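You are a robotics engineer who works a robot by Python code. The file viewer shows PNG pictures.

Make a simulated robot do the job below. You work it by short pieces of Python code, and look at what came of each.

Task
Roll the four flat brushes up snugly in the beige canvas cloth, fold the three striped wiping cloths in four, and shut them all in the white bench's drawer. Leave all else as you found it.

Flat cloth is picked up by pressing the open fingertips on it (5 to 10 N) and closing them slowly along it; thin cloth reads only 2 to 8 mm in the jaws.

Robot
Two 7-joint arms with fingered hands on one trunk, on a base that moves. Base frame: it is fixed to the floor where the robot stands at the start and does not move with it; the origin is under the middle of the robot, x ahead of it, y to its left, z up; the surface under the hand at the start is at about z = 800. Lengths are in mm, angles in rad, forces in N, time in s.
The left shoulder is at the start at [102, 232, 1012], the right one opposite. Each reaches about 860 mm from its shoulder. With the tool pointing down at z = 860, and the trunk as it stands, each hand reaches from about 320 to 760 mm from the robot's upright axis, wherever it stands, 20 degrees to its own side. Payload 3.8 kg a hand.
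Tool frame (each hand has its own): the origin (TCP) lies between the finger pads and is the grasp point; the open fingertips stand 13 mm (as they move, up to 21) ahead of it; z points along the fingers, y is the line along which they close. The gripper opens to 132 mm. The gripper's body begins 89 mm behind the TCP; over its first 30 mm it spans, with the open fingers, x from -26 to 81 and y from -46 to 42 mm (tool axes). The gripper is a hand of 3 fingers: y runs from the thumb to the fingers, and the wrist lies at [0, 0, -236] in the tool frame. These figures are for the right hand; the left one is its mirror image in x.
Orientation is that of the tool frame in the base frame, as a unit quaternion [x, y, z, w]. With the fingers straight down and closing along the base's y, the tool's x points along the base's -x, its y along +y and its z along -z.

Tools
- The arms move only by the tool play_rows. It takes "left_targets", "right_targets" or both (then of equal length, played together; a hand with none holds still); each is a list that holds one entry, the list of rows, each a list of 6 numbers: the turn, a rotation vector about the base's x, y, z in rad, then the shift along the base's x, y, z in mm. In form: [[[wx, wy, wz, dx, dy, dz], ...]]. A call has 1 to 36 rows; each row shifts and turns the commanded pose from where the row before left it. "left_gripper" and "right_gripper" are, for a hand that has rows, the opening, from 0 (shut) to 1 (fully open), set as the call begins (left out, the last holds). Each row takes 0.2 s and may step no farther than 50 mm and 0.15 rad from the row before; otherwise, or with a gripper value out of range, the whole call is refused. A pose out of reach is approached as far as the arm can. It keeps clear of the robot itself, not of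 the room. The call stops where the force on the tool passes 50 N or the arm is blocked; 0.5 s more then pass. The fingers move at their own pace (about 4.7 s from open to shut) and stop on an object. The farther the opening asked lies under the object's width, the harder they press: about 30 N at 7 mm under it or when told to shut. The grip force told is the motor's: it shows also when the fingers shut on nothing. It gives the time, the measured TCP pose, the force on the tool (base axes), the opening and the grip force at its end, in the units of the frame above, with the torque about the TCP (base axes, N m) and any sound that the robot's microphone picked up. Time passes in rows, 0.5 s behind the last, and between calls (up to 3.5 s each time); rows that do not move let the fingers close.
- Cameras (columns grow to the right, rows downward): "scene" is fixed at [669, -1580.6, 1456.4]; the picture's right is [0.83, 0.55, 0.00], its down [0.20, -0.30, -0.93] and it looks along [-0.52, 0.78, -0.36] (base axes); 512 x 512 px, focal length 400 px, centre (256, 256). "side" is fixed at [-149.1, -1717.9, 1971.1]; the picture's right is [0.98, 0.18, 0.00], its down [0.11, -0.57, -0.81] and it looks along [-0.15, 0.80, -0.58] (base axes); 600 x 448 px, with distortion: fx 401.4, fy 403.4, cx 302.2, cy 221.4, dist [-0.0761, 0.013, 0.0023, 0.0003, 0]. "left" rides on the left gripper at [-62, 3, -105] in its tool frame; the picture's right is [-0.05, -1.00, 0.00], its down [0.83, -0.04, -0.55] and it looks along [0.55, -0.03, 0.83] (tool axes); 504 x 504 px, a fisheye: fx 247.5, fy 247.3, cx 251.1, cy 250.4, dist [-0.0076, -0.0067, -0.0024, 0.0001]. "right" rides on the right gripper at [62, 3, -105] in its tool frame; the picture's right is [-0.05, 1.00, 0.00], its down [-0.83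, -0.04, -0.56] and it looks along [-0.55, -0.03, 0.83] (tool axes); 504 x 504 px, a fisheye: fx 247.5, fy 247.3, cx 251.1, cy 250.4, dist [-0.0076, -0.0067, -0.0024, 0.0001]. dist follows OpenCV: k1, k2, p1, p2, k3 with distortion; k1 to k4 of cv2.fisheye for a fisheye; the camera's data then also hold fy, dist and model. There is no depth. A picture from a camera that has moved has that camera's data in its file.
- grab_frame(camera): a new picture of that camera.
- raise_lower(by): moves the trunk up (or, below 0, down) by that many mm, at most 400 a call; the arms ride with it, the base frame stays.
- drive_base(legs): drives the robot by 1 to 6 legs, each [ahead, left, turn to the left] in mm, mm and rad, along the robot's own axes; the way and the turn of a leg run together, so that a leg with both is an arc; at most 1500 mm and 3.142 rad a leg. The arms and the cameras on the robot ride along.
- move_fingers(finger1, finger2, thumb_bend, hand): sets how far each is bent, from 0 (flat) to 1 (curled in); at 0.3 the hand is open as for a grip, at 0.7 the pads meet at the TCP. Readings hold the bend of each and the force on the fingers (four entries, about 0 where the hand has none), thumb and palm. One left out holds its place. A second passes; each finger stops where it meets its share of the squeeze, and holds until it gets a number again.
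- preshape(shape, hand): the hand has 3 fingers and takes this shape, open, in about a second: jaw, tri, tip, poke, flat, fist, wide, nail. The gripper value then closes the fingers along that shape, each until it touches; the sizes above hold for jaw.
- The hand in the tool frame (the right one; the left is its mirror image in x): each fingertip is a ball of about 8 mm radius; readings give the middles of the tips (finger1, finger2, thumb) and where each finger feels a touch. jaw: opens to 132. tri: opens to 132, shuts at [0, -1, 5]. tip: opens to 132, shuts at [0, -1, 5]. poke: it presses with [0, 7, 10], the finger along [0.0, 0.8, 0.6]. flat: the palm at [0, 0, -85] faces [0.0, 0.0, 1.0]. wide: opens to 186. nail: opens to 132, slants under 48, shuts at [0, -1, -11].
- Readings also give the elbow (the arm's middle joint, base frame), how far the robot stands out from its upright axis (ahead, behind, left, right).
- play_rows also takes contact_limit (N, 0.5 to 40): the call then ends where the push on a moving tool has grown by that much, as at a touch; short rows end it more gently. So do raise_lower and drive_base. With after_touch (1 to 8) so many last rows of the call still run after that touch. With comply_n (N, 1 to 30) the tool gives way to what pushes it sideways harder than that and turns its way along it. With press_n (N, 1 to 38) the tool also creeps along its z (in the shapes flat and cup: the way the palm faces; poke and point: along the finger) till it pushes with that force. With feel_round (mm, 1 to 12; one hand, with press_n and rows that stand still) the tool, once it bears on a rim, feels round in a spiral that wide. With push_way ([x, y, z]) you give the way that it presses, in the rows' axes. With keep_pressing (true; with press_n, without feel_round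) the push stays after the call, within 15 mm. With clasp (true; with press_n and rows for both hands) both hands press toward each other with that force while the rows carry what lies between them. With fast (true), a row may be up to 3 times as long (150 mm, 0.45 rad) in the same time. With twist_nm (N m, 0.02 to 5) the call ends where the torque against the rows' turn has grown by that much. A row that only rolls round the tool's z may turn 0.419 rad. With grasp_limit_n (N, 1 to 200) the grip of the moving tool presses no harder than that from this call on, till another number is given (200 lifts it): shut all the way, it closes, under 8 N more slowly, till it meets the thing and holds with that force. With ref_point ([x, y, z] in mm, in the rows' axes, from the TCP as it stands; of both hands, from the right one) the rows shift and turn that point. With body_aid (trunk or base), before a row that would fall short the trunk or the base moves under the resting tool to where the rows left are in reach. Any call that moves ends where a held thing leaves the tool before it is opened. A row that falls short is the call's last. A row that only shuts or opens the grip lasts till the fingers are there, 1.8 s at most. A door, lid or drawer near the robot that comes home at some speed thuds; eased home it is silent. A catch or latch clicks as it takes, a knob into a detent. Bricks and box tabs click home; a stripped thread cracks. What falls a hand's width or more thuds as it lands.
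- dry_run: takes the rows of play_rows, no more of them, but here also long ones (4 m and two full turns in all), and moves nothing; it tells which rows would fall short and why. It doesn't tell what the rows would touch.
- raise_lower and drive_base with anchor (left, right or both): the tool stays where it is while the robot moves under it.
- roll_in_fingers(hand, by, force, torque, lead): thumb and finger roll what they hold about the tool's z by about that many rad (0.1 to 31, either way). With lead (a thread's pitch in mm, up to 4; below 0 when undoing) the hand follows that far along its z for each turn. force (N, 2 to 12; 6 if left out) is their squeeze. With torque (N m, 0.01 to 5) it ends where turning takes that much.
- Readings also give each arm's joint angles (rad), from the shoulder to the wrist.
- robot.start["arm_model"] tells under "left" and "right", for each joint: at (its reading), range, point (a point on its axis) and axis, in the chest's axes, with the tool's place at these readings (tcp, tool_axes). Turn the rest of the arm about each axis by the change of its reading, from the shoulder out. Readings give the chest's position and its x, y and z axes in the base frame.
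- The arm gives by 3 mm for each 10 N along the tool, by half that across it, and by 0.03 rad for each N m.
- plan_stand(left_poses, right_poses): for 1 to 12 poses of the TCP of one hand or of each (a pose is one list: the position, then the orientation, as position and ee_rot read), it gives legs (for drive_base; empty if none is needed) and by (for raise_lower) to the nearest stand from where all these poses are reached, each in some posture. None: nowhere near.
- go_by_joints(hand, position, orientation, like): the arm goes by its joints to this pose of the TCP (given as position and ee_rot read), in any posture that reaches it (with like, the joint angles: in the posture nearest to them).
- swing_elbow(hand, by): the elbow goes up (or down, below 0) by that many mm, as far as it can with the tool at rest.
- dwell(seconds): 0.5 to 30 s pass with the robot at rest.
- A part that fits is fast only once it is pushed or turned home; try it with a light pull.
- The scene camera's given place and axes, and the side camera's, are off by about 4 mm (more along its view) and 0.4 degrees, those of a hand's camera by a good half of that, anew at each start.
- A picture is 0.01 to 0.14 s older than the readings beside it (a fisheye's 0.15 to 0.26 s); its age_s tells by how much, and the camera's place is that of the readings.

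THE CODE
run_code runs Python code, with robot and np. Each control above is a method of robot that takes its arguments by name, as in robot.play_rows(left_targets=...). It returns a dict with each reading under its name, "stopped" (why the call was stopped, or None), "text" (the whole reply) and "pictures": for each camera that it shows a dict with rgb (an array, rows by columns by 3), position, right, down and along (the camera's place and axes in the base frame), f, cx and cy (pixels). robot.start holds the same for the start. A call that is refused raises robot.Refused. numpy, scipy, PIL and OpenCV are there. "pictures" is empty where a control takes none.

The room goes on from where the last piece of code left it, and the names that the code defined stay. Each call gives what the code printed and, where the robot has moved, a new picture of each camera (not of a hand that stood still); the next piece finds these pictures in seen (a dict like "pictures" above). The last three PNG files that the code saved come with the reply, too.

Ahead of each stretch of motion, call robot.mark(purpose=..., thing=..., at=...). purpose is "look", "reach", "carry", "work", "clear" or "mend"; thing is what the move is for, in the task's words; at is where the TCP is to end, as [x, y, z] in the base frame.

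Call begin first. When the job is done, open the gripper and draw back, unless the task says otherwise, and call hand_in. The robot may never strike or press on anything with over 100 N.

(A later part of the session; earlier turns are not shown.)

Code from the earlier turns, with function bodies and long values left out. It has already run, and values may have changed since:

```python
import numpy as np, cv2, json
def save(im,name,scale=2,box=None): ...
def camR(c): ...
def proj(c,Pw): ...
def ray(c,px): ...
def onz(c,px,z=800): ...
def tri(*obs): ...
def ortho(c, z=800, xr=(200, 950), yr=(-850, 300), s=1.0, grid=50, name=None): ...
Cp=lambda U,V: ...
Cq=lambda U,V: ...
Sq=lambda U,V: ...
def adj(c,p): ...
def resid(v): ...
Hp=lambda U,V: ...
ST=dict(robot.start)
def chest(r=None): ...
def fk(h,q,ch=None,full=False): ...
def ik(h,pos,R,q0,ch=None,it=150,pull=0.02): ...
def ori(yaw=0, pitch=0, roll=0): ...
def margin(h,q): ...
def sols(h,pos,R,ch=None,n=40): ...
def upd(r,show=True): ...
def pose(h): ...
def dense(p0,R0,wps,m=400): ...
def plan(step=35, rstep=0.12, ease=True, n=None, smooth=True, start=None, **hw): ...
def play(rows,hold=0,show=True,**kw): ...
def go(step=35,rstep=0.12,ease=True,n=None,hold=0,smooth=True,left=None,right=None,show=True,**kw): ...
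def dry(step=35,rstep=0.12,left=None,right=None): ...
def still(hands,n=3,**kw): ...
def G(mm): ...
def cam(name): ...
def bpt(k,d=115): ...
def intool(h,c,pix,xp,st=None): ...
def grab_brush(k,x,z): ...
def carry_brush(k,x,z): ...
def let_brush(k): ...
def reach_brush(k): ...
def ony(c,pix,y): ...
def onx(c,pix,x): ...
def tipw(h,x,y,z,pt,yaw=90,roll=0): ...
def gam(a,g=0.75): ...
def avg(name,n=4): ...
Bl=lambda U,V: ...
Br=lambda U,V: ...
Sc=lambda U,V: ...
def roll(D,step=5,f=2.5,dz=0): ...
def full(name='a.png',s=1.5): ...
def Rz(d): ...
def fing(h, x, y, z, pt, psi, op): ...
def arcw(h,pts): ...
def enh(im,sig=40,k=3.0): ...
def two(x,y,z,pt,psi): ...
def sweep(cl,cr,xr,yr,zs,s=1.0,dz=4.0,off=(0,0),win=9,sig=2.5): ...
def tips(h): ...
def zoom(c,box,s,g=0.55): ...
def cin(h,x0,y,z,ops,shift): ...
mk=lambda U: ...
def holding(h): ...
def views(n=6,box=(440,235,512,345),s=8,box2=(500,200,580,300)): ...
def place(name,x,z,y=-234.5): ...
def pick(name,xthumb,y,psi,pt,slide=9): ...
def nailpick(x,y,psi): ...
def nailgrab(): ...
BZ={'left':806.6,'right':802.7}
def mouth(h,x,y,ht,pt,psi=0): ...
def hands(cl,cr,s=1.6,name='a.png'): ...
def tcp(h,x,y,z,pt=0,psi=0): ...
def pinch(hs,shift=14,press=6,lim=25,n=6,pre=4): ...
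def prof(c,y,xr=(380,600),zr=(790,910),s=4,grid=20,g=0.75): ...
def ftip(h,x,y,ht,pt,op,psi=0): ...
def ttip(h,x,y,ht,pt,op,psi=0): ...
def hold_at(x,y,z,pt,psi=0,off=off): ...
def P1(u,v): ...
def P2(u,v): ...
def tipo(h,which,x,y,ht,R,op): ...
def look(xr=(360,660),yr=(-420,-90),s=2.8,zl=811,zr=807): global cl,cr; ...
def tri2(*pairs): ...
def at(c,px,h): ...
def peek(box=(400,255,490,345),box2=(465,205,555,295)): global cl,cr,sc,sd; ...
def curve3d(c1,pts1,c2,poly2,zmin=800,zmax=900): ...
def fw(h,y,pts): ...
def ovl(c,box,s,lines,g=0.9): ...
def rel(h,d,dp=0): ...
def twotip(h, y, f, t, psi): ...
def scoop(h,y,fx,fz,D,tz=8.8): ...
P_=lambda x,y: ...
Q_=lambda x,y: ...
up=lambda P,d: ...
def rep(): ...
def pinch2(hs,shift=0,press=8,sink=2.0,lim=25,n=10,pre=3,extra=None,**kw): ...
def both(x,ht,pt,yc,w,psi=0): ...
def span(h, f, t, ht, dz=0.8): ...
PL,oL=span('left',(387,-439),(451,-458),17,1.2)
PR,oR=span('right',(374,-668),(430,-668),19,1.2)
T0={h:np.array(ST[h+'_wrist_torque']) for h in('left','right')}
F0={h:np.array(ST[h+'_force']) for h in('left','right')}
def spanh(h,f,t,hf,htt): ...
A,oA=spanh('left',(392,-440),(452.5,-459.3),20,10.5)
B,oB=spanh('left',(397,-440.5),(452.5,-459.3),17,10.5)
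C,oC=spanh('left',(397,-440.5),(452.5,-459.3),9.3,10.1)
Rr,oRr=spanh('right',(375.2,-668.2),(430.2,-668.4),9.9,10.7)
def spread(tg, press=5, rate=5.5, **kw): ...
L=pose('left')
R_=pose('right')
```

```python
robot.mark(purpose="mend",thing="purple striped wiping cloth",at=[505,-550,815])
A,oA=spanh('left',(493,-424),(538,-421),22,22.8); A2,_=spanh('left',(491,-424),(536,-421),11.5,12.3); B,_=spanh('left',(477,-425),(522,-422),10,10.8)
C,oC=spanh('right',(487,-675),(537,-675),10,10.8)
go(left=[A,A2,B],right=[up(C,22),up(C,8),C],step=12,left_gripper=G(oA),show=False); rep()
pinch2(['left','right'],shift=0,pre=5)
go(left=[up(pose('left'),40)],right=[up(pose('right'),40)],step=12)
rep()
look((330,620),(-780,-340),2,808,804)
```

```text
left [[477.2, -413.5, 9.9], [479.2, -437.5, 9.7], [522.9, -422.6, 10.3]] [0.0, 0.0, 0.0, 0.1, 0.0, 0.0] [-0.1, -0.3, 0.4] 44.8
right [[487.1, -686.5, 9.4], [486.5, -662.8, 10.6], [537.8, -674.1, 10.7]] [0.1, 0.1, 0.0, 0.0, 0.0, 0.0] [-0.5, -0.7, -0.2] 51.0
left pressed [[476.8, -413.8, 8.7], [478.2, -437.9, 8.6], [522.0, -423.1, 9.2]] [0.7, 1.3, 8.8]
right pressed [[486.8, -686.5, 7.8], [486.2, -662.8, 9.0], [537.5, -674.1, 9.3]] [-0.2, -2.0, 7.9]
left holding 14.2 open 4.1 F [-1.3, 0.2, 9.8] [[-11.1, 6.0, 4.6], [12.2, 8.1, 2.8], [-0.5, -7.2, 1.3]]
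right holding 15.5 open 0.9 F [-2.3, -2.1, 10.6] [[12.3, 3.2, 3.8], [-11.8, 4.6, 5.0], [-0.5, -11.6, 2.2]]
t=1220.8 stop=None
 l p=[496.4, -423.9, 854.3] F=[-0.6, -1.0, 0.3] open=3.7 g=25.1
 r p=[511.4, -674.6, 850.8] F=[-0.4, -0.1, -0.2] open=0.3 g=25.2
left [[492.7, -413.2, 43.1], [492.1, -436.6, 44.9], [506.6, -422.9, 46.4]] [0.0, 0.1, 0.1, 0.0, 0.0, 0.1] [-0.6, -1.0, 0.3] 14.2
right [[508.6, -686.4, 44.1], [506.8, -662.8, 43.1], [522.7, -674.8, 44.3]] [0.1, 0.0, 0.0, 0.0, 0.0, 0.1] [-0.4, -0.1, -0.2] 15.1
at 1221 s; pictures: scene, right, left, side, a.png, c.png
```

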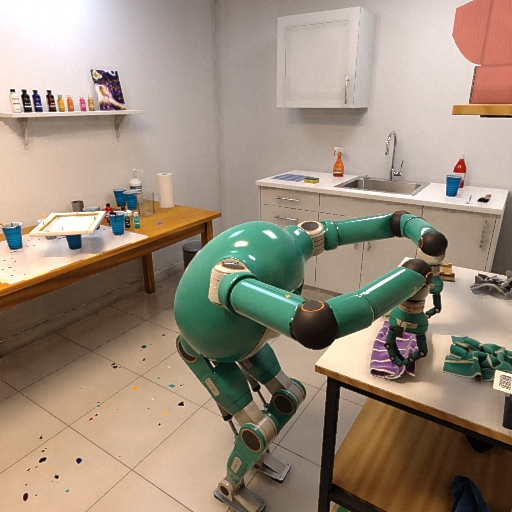

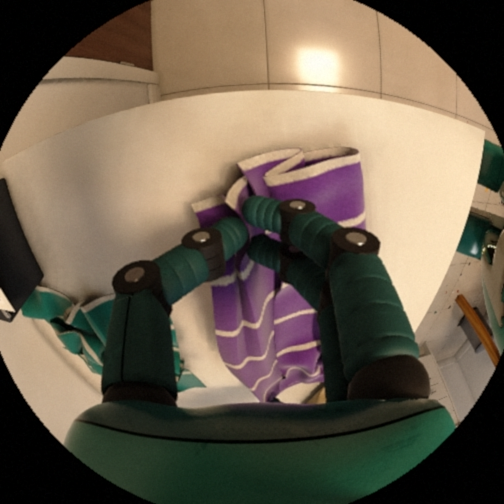

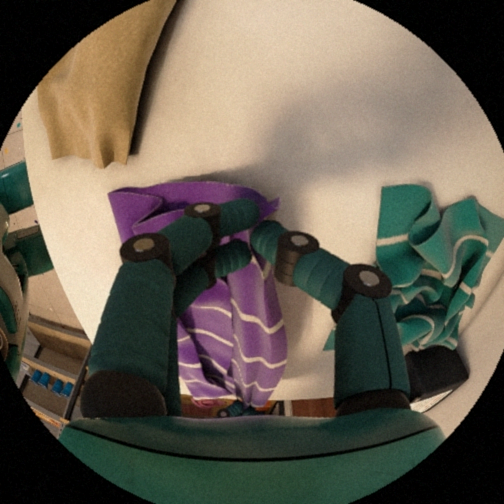

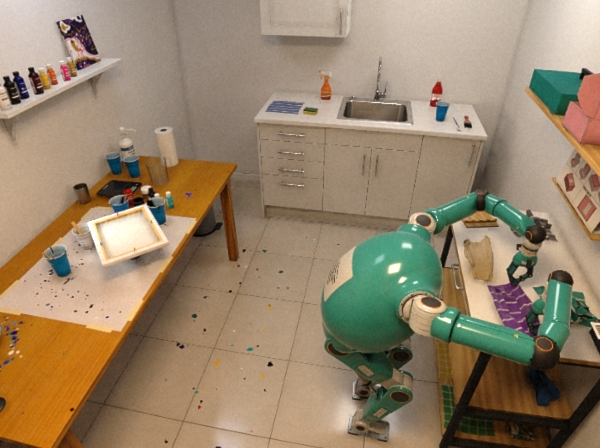

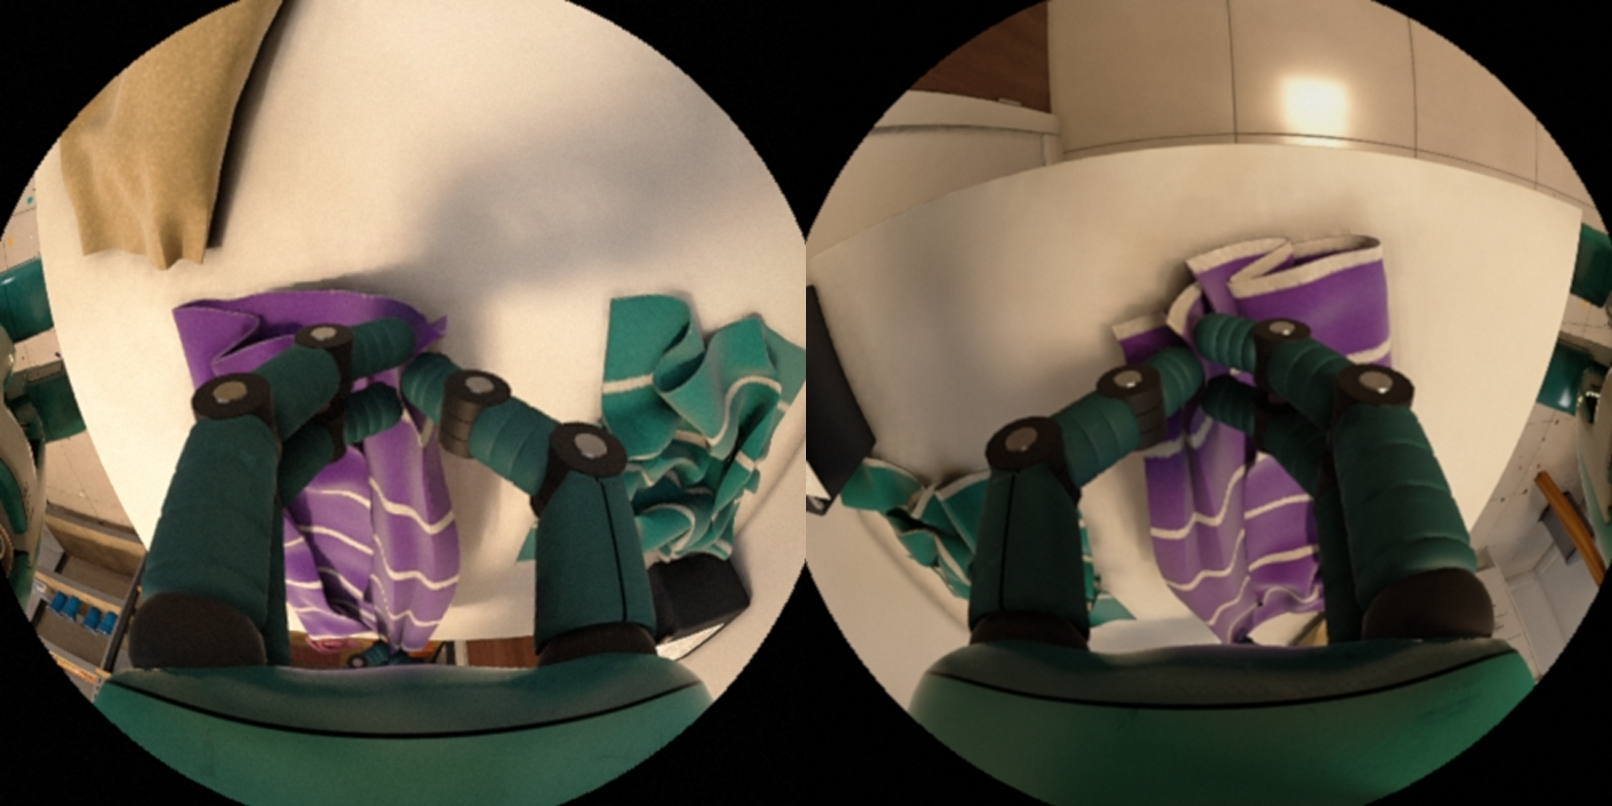

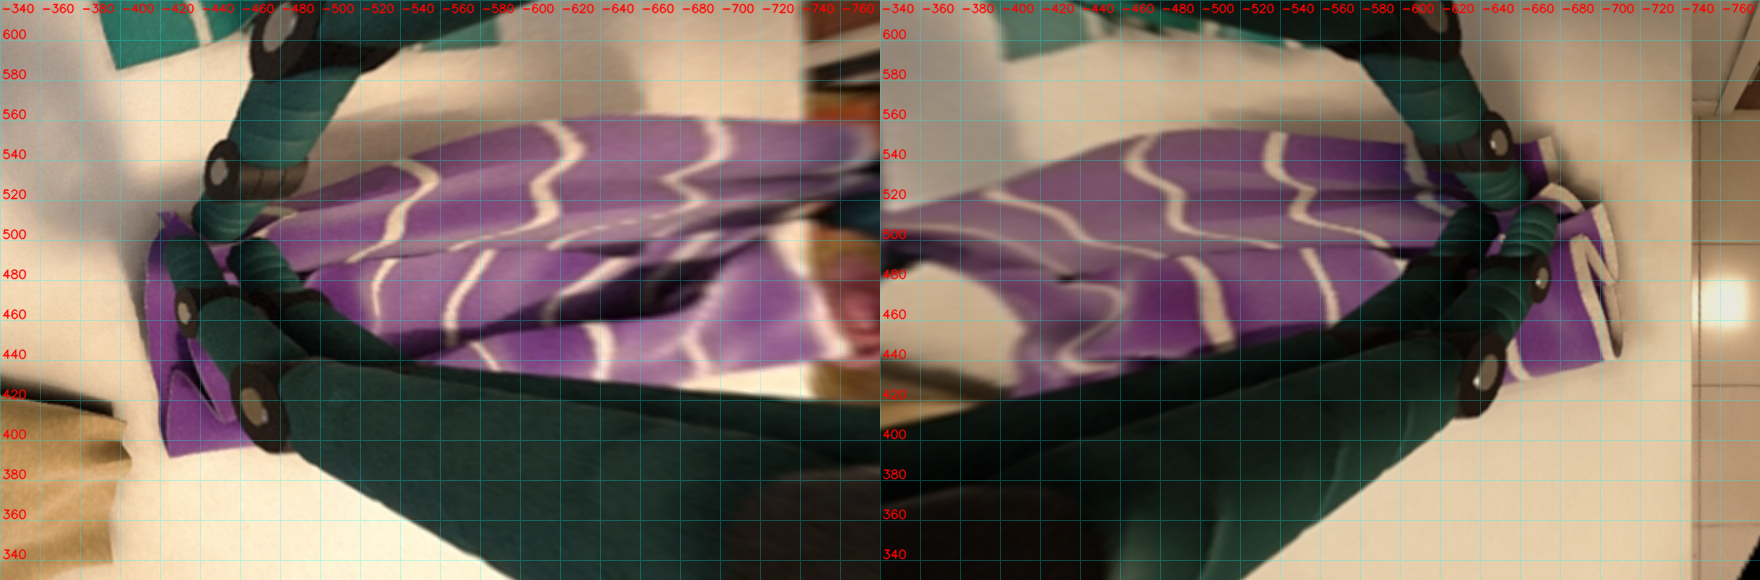

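```python
def pairs(lst):
    P=[both(*a) for a in lst]; return dict(left=[p[0] for p in P],right=[p[1] for p in P])
yc=-570
W1=[(470,150,-5,-556,250),(380,290,-15,yc,250),(298,275,-20,yc,250)]
W2=[(300,225,-20,yc,250),(350,190,-20,yc,250),(460,100,-20,yc,250),(582,22,-15,yc,250)]
dry(**pairs(W1+W2))
# turned pair, wide
dry(**pairs([(470,170,0,-570,250,0),(470,170,0,-620,250,-45),(470,140,10,-720,250,-90),(470,20,25,-600,250,-90)]))
# turned pair, narrow
dry(**pairs([(470,120,0,-570,200,0),(450,120,0,-570,160,-45),(430,100,0,-570,112,-90),(430,10,0,-570,112,-90)]))
```

```text
24 rows: every row is in reach
left fingertips at the last pose, as now bent (base frame): [[573.0, -433.0, 831.0], [572.0, -457.0, 832.0], [587.0, -445.0, 829.0]]
right fingertips at the last pose, as now bent (base frame): [[579.0, -707.0, 826.0], [578.0, -683.0, 825.0], [593.0, -695.0, 823.0]]
24 rows: every row is in reach
left fingertips at the last pose, as now bent (base frame): [[604.0, -594.0, 825.0], [580.0, -592.0, 825.0], [592.0, -605.0, 832.0]]
right fingertips at the last pose, as now bent (base frame): [[333.0, -596.0, 822.0], [357.0, -596.0, 820.0], [345.0, -609.0, 828.0]]
20 rows: every row is in reach
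left fingertips at the last pose, as now bent (base frame): [[495.0, -564.0, 817.0], [471.0, -562.0, 818.0], [483.0, -577.0, 819.0]]
right fingertips at the last pose, as now bent (base frame): [[362.0, -567.0, 813.0], [386.0, -566.0, 812.0], [374.0, -581.0, 814.0]]
at 1221 s; pictures: scene, side
```

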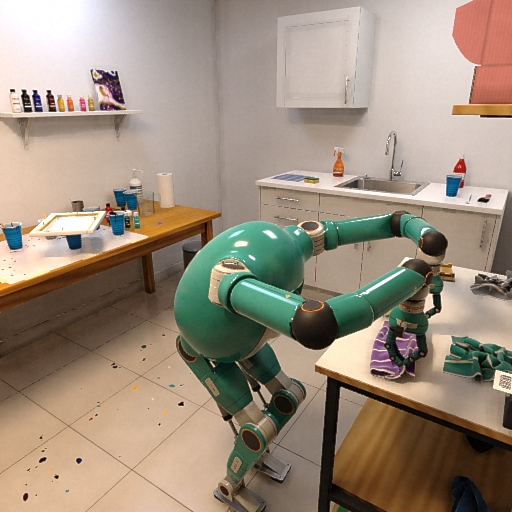

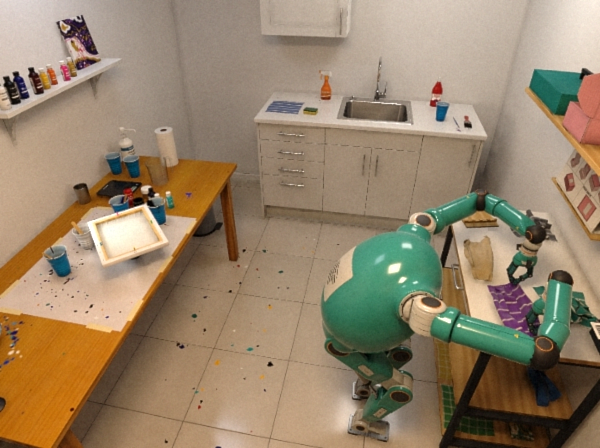

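```python
robot.mark(purpose="mend",thing="purple striped wiping cloth",at=[298,-570,1075])
W1=[(465,150,-3,-556,250),(385,280,-8,yc,248),(298,275,-15,yc,248)]
go(**pairs(W1),step=30,hold=2); rep()
peek((290,200,450,400),(400,200,580,380))
```

```text
t=1224.2 stop=None
 l p=[296.0, -446.6, 1086.9] F=[-0.6, -1.6, 0.6] open=3.6 g=25.2
 r p=[299.3, -694.0, 1081.7] F=[-0.2, -0.1, -0.3] open=0.0 g=25.5
left [[292.0, -435.5, 277.4], [290.5, -458.8, 279.6], [305.6, -446.1, 277.2]] [0.0, 0.0, 0.0, 0.1, 0.1, 0.0] [-0.6, -1.6, 0.6] 14.2
right [[295.4, -705.8, 276.0], [296.4, -681.5, 274.1], [308.5, -693.9, 273.6]] [0.1, 0.0, 0.0, 0.0, 0.1, 0.1] [-0.2, -0.1, -0.3] 12.6
at 1227 s; pictures: scene, right, left, side, a.png, b.png
```

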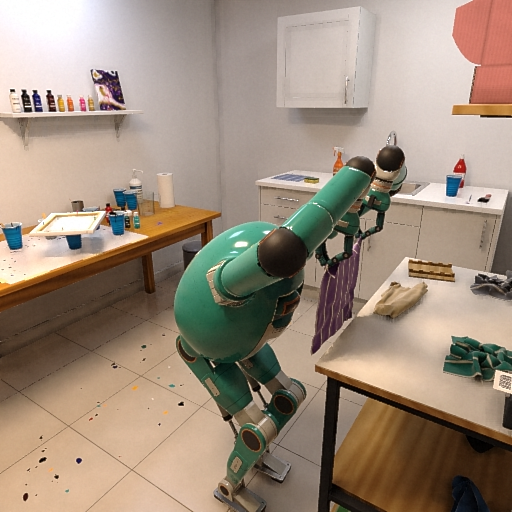

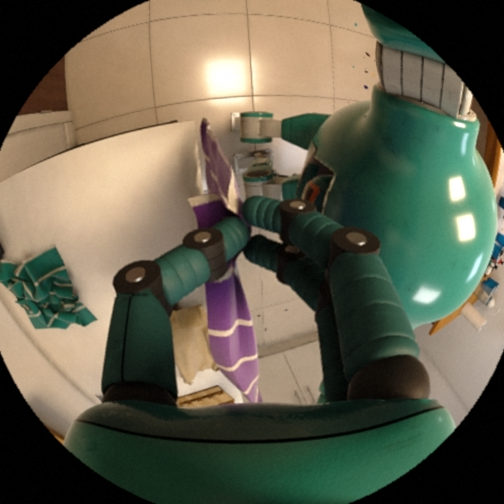

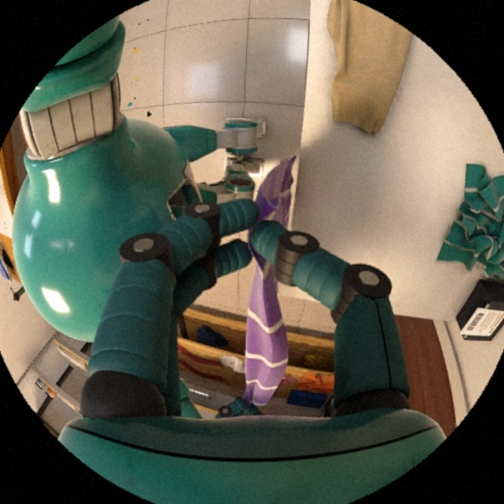

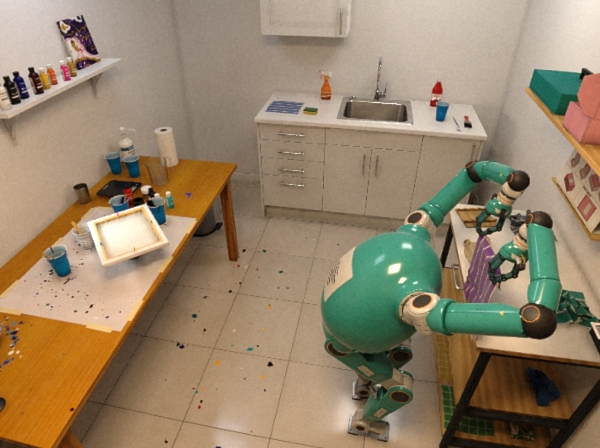

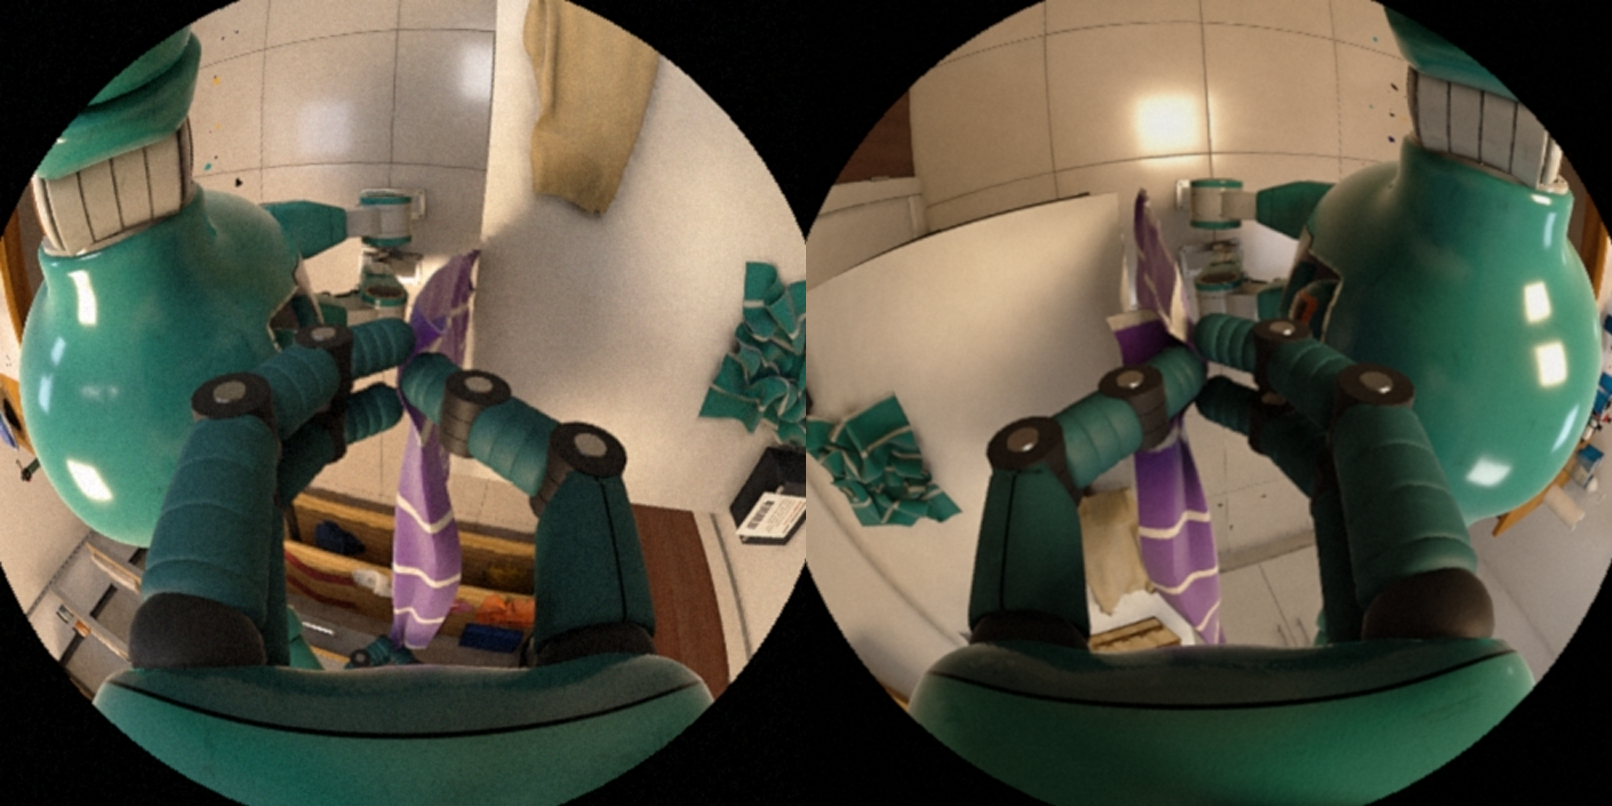

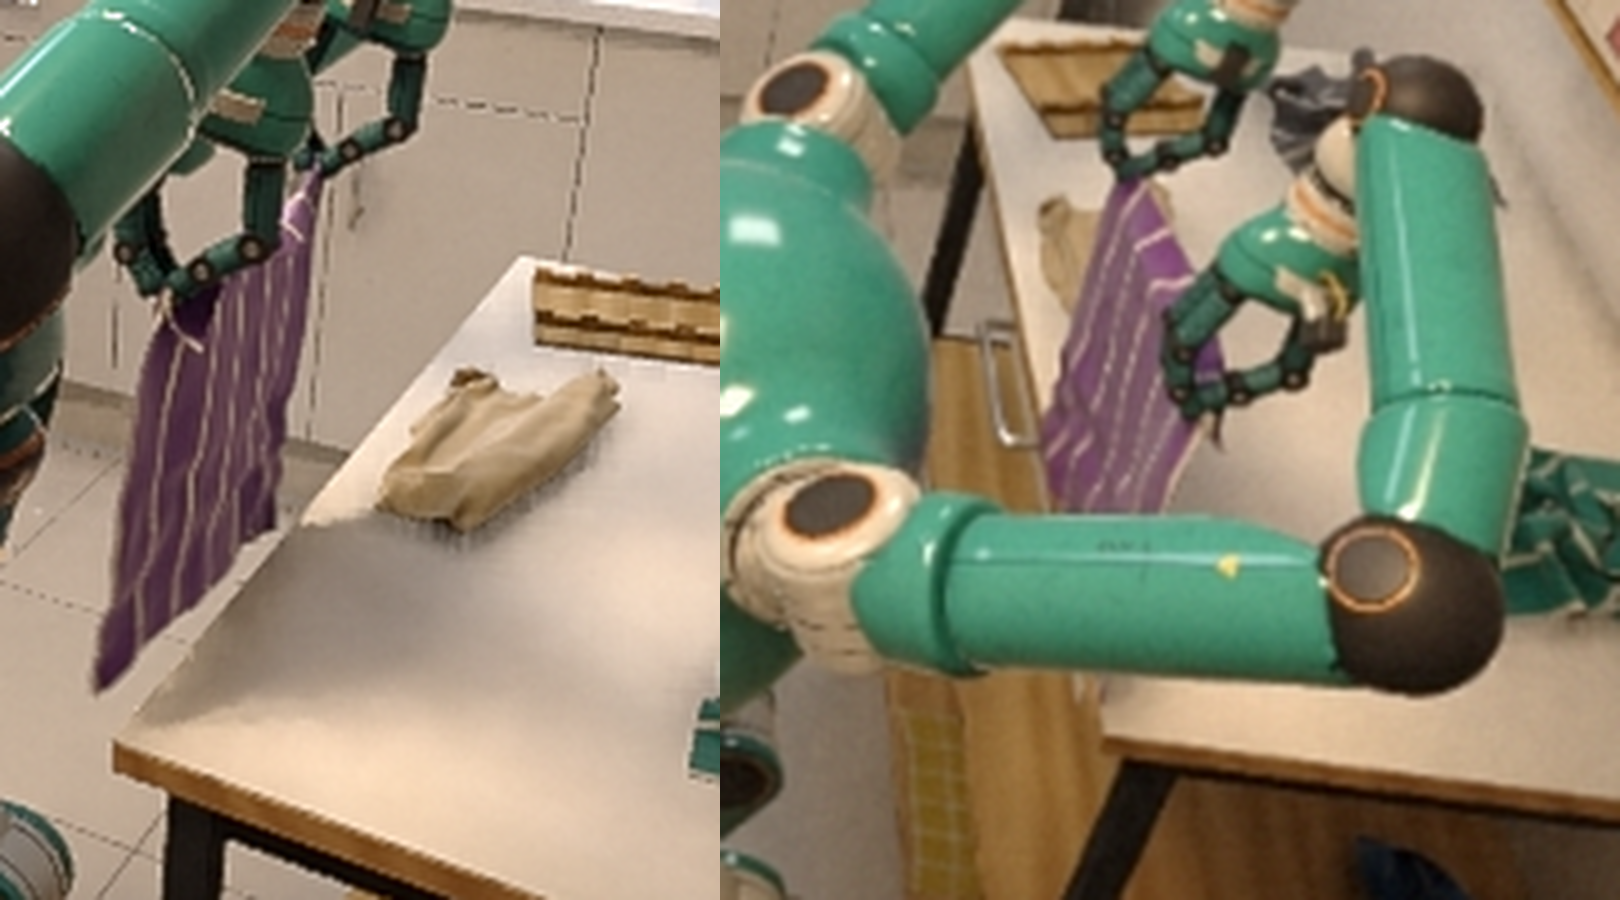

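```python
robot.mark(purpose="work",thing="purple striped wiping cloth",at=[575,-570,830])
W2=[(290,250,-15,yc,248),(294,218,-15,yc,248),(350,170,-18,yc,248),(460,85,-20,yc,248),(572,24,-15,yc,248)]
go(**pairs(W2),step=24,hold=1); rep()
look((290,680),(-780,-340),2,808,804)
peek((300,280,470,410),(440,230,580,360))
```

```text
t=1231.5 stop=None
 l p=[570.7, -445.9, 834.6] F=[-0.4, -0.8, 0.6] open=3.6 g=24.6
 r p=[573.1, -693.7, 831.8] F=[-0.4, -0.2, -0.2] open=0.0 g=24.8
left [[566.7, -434.8, 25.2], [565.2, -458.1, 27.5], [580.3, -445.4, 24.8]] [0.0, 0.0, 0.0, 0.0, 0.0, 0.0] [-0.4, -0.8, 0.6] 14.2
right [[569.2, -705.5, 25.9], [570.2, -681.2, 24.4], [582.3, -693.5, 23.7]] [0.1, 0.0, 0.1, 0.1, 0.1, 0.0] [-0.4, -0.2, -0.2] 12.6
at 1232 s; pictures: scene, right, left, side, c.png, a.png
```

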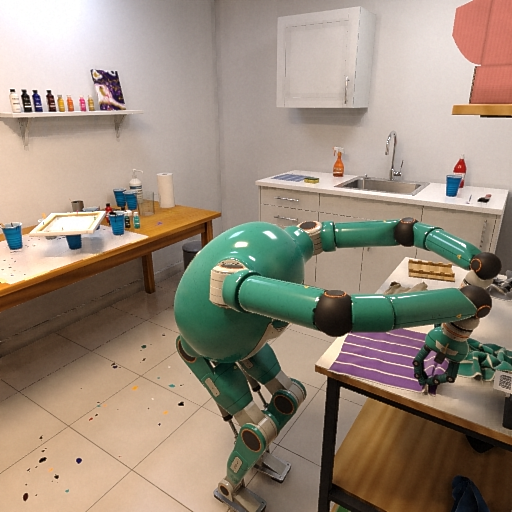

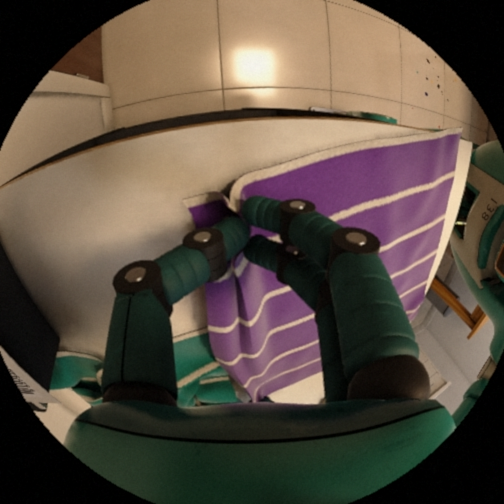

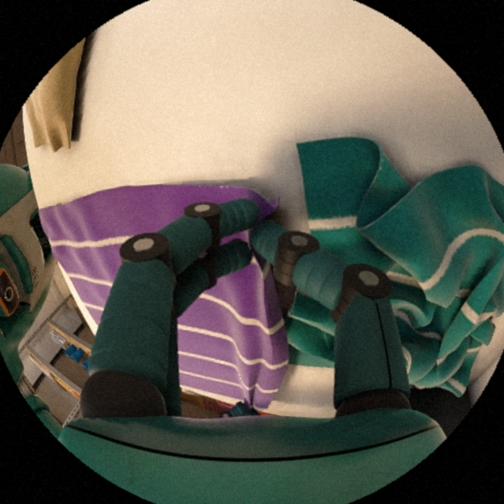

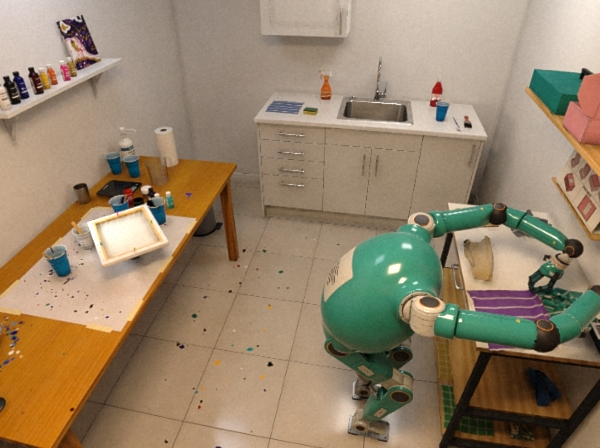

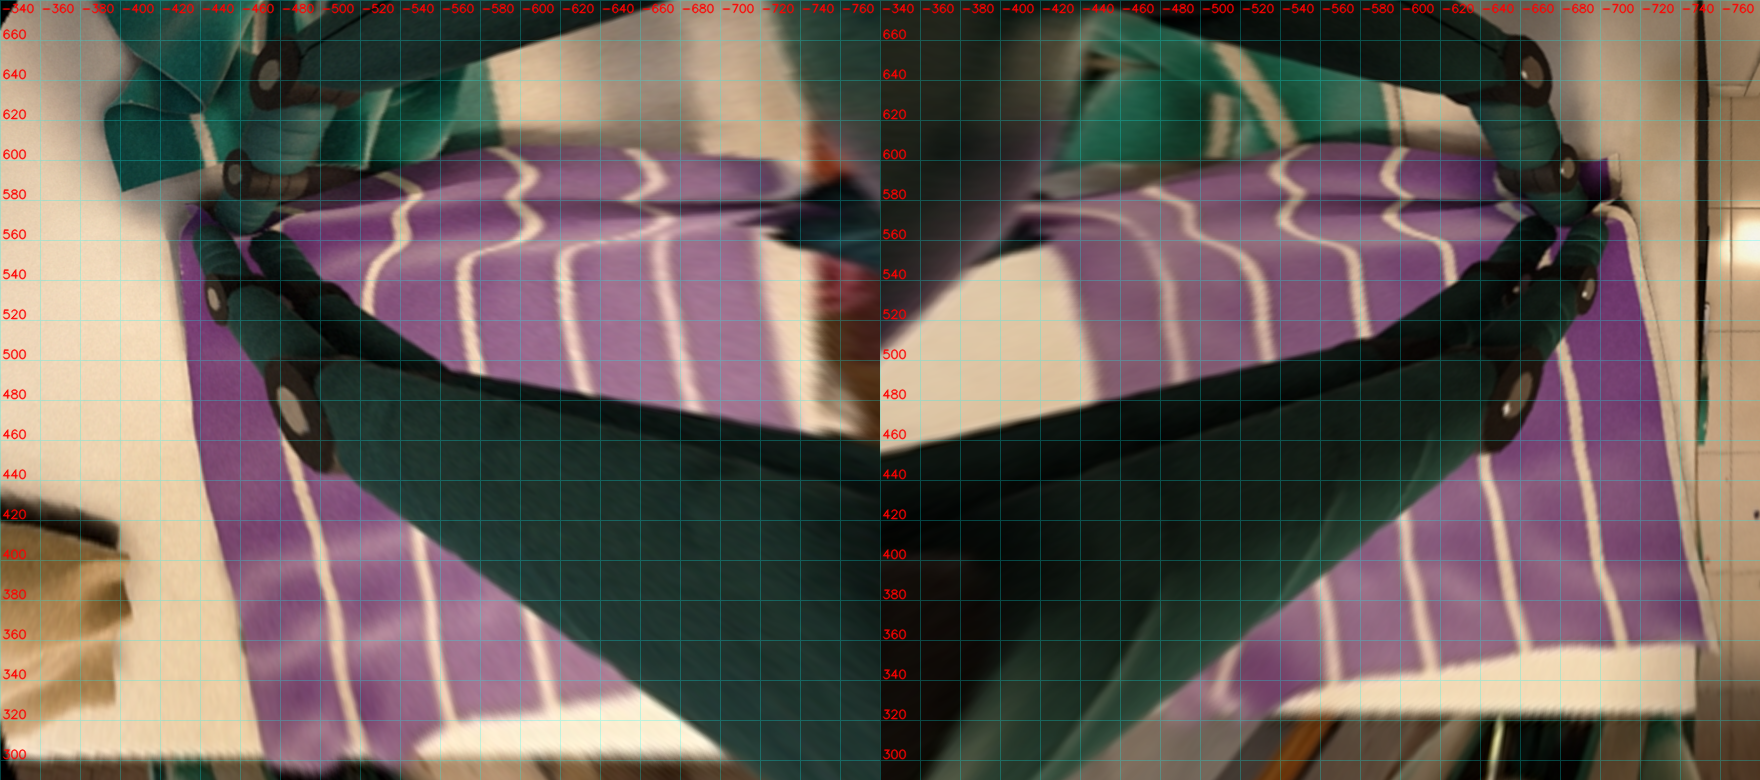

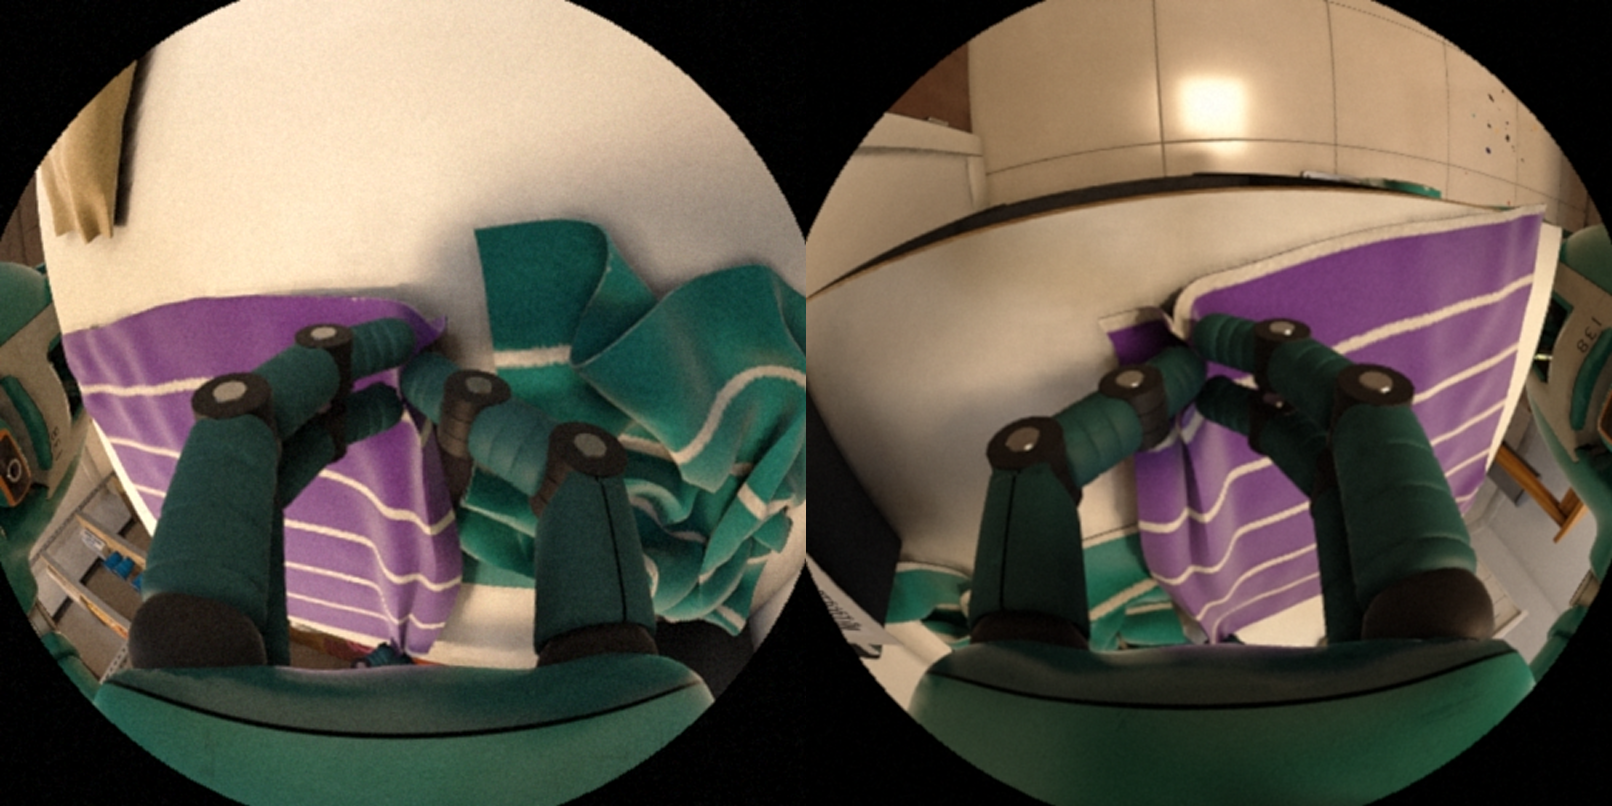

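```python
robot.mark(purpose="reach",thing="purple striped wiping cloth",at=[470,-585,865])
go(**pairs([(578,24,-12,yc+3,248),(586,36,-8,yc+6,248)]),n=8,ease=False,left_gripper=G(40),right_gripper=G(40),show=False); print(ST['stopped']); rep()
go(left=[mouth('left',575,-440,70,-3,3),mouth('left',458,-464,75,0,9)],right=[mouth('right',578,-690,70,-3,3),mouth('right',490,-705,75,0,9)],step=30,left_gripper=G(34),right_gripper=G(34),hold=1)
look((290,680),(-780,-340),2,807.5,803.5)
```

```text
None
left [[558.3, -426.9, 40.5], [558.2, -451.1, 40.8], [614.9, -439.1, 34.2]] [0.0, 0.0, 0.0, 0.1, 0.0, 0.1] [-0.3, 0.2, 0.7] 57.0
right [[558.2, -699.6, 38.8], [558.5, -677.6, 38.7], [614.9, -688.0, 32.4]] [0.0, 0.0, 0.0, 0.0, 0.1, 0.1] [-0.4, -1.1, -0.1] 56.9
t=1235.6 stop=None
 l p=[455.5, -464.0, 885.5] F=[-0.5, -0.2, 0.8] open=34.7 g=0.0
 r p=[490.5, -705.2, 883.2] F=[-0.1, -1.0, -0.1] open=33.8 g=0.1
at 1236 s; pictures: scene, right, left, side, a.png, c.png
```

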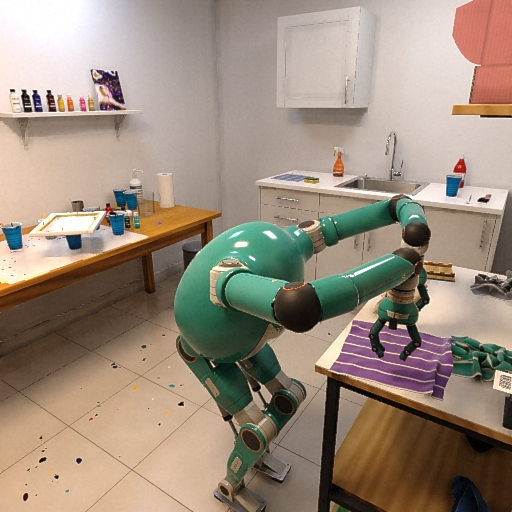

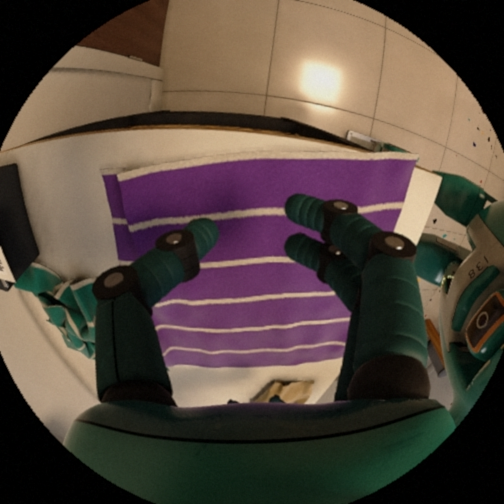

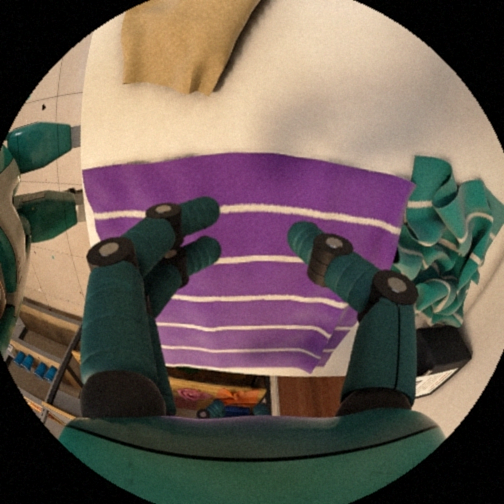

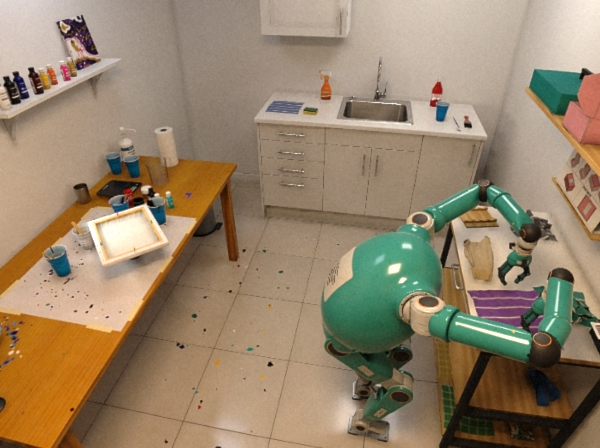

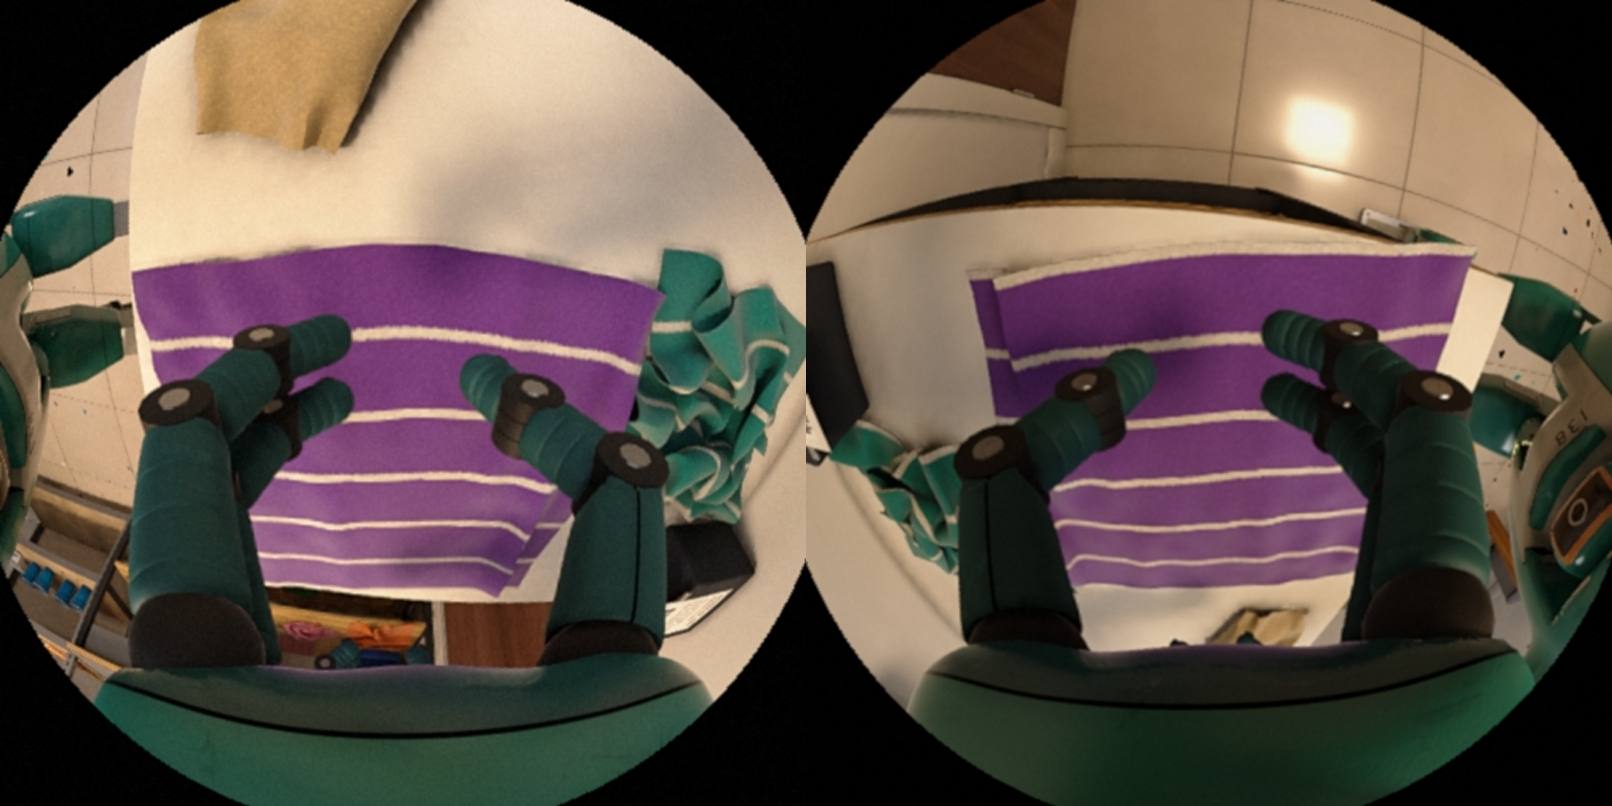

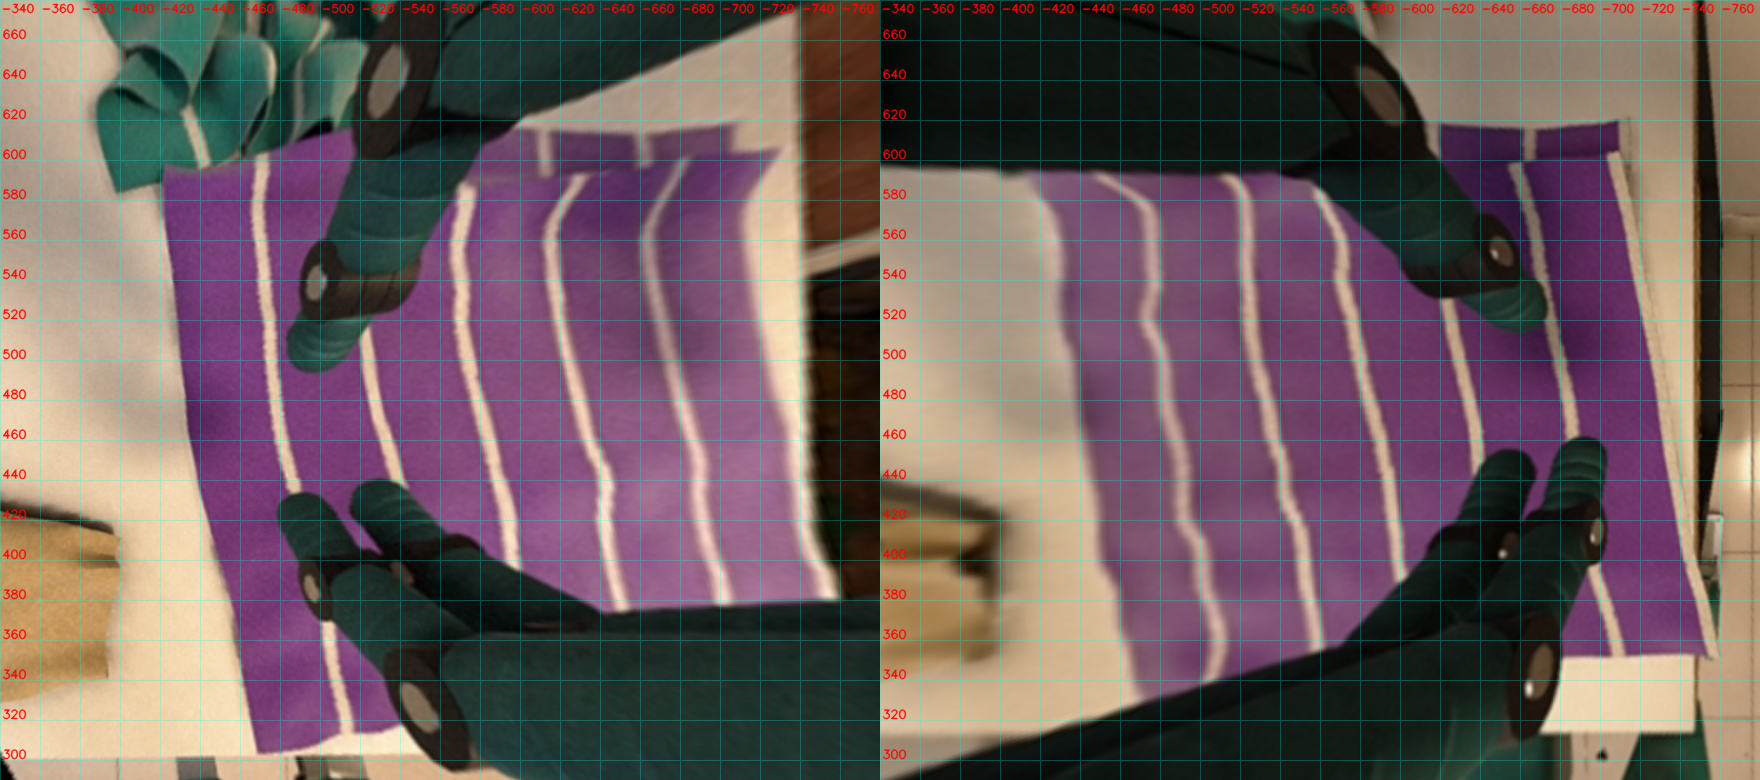

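```python
robot.mark(purpose="reach",thing="purple striped wiping cloth",at=[475,-585,815])
A=mouth('left',457,-463,10.5,0,10); B=mouth('right',492.5,-706.5,10.5,0.7,9)
go(left=[A],right=[B],step=20,show=False); rep()
robot.mark(purpose="work",thing="purple striped wiping cloth",at=[475,-585,860])
pinch2(['left','right'],shift=0,pre=4)
go(left=[up(pose('left'),50)],right=[up(pose('right'),50)],step=14)
rep()
look((290,680),(-780,-340),2,807.5,803.5)
```

```text
left [[430.0, -456.1, 11.4], [433.7, -479.5, 10.1], [482.3, -459.9, 11.8]] [0.1, 0.0, 0.0, 0.0, 0.0, 0.0] [0.0, 0.1, 0.4] 51.1
right [[470.0, -722.4, 10.2], [466.4, -698.9, 9.5], [517.8, -701.9, 11.8]] [0.0, 0.0, 0.1, 0.0, 0.1, 0.0] [-0.3, -1.0, -0.1] 50.4
left pressed [[431.1, -455.7, 7.9], [435.0, -479.0, 8.4], [481.3, -459.8, 8.9]] [-1.2, 1.0, 8.7]
right pressed [[469.6, -722.2, 8.7], [466.0, -698.6, 7.9], [517.4, -701.6, 10.3]] [-0.1, -1.8, 8.7]
left holding 9.7 open 0.0 F [-0.3, -1.3, 11.6] [[-12.2, 5.1, 4.1], [11.8, 3.4, 3.8], [0.2, -5.4, 4.5]]
right holding 11.9 open 0.0 F [-0.1, 0.1, 10.9] [[12.0, 4.1, 4.4], [-11.5, 1.4, 5.2], [0.6, -9.2, 3.1]]
t=1244.9 stop=None
 l p=[453.8, -463.2, 864.3] F=[0.2, -2.4, 0.1] open=0.0 g=25.3
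 r p=[492.2, -705.8, 860.2] F=[-0.5, 1.2, -0.2] open=0.0 g=24.9
left [[449.7, -452.1, 53.5], [455.5, -475.4, 53.9], [462.2, -462.5, 53.2]] [0.0, 0.0, 0.0, 0.1, 0.0, 0.0] [0.2, -2.4, 0.1] 9.7
right [[490.1, -718.3, 53.0], [489.1, -694.6, 52.3], [501.4, -704.9, 54.5]] [0.0, 0.0, 0.0, 0.0, 0.0, 0.0] [-0.5, 1.2, -0.2] 11.9
at 1245 s; pictures: scene, right, left, side, a.png, c.png
```

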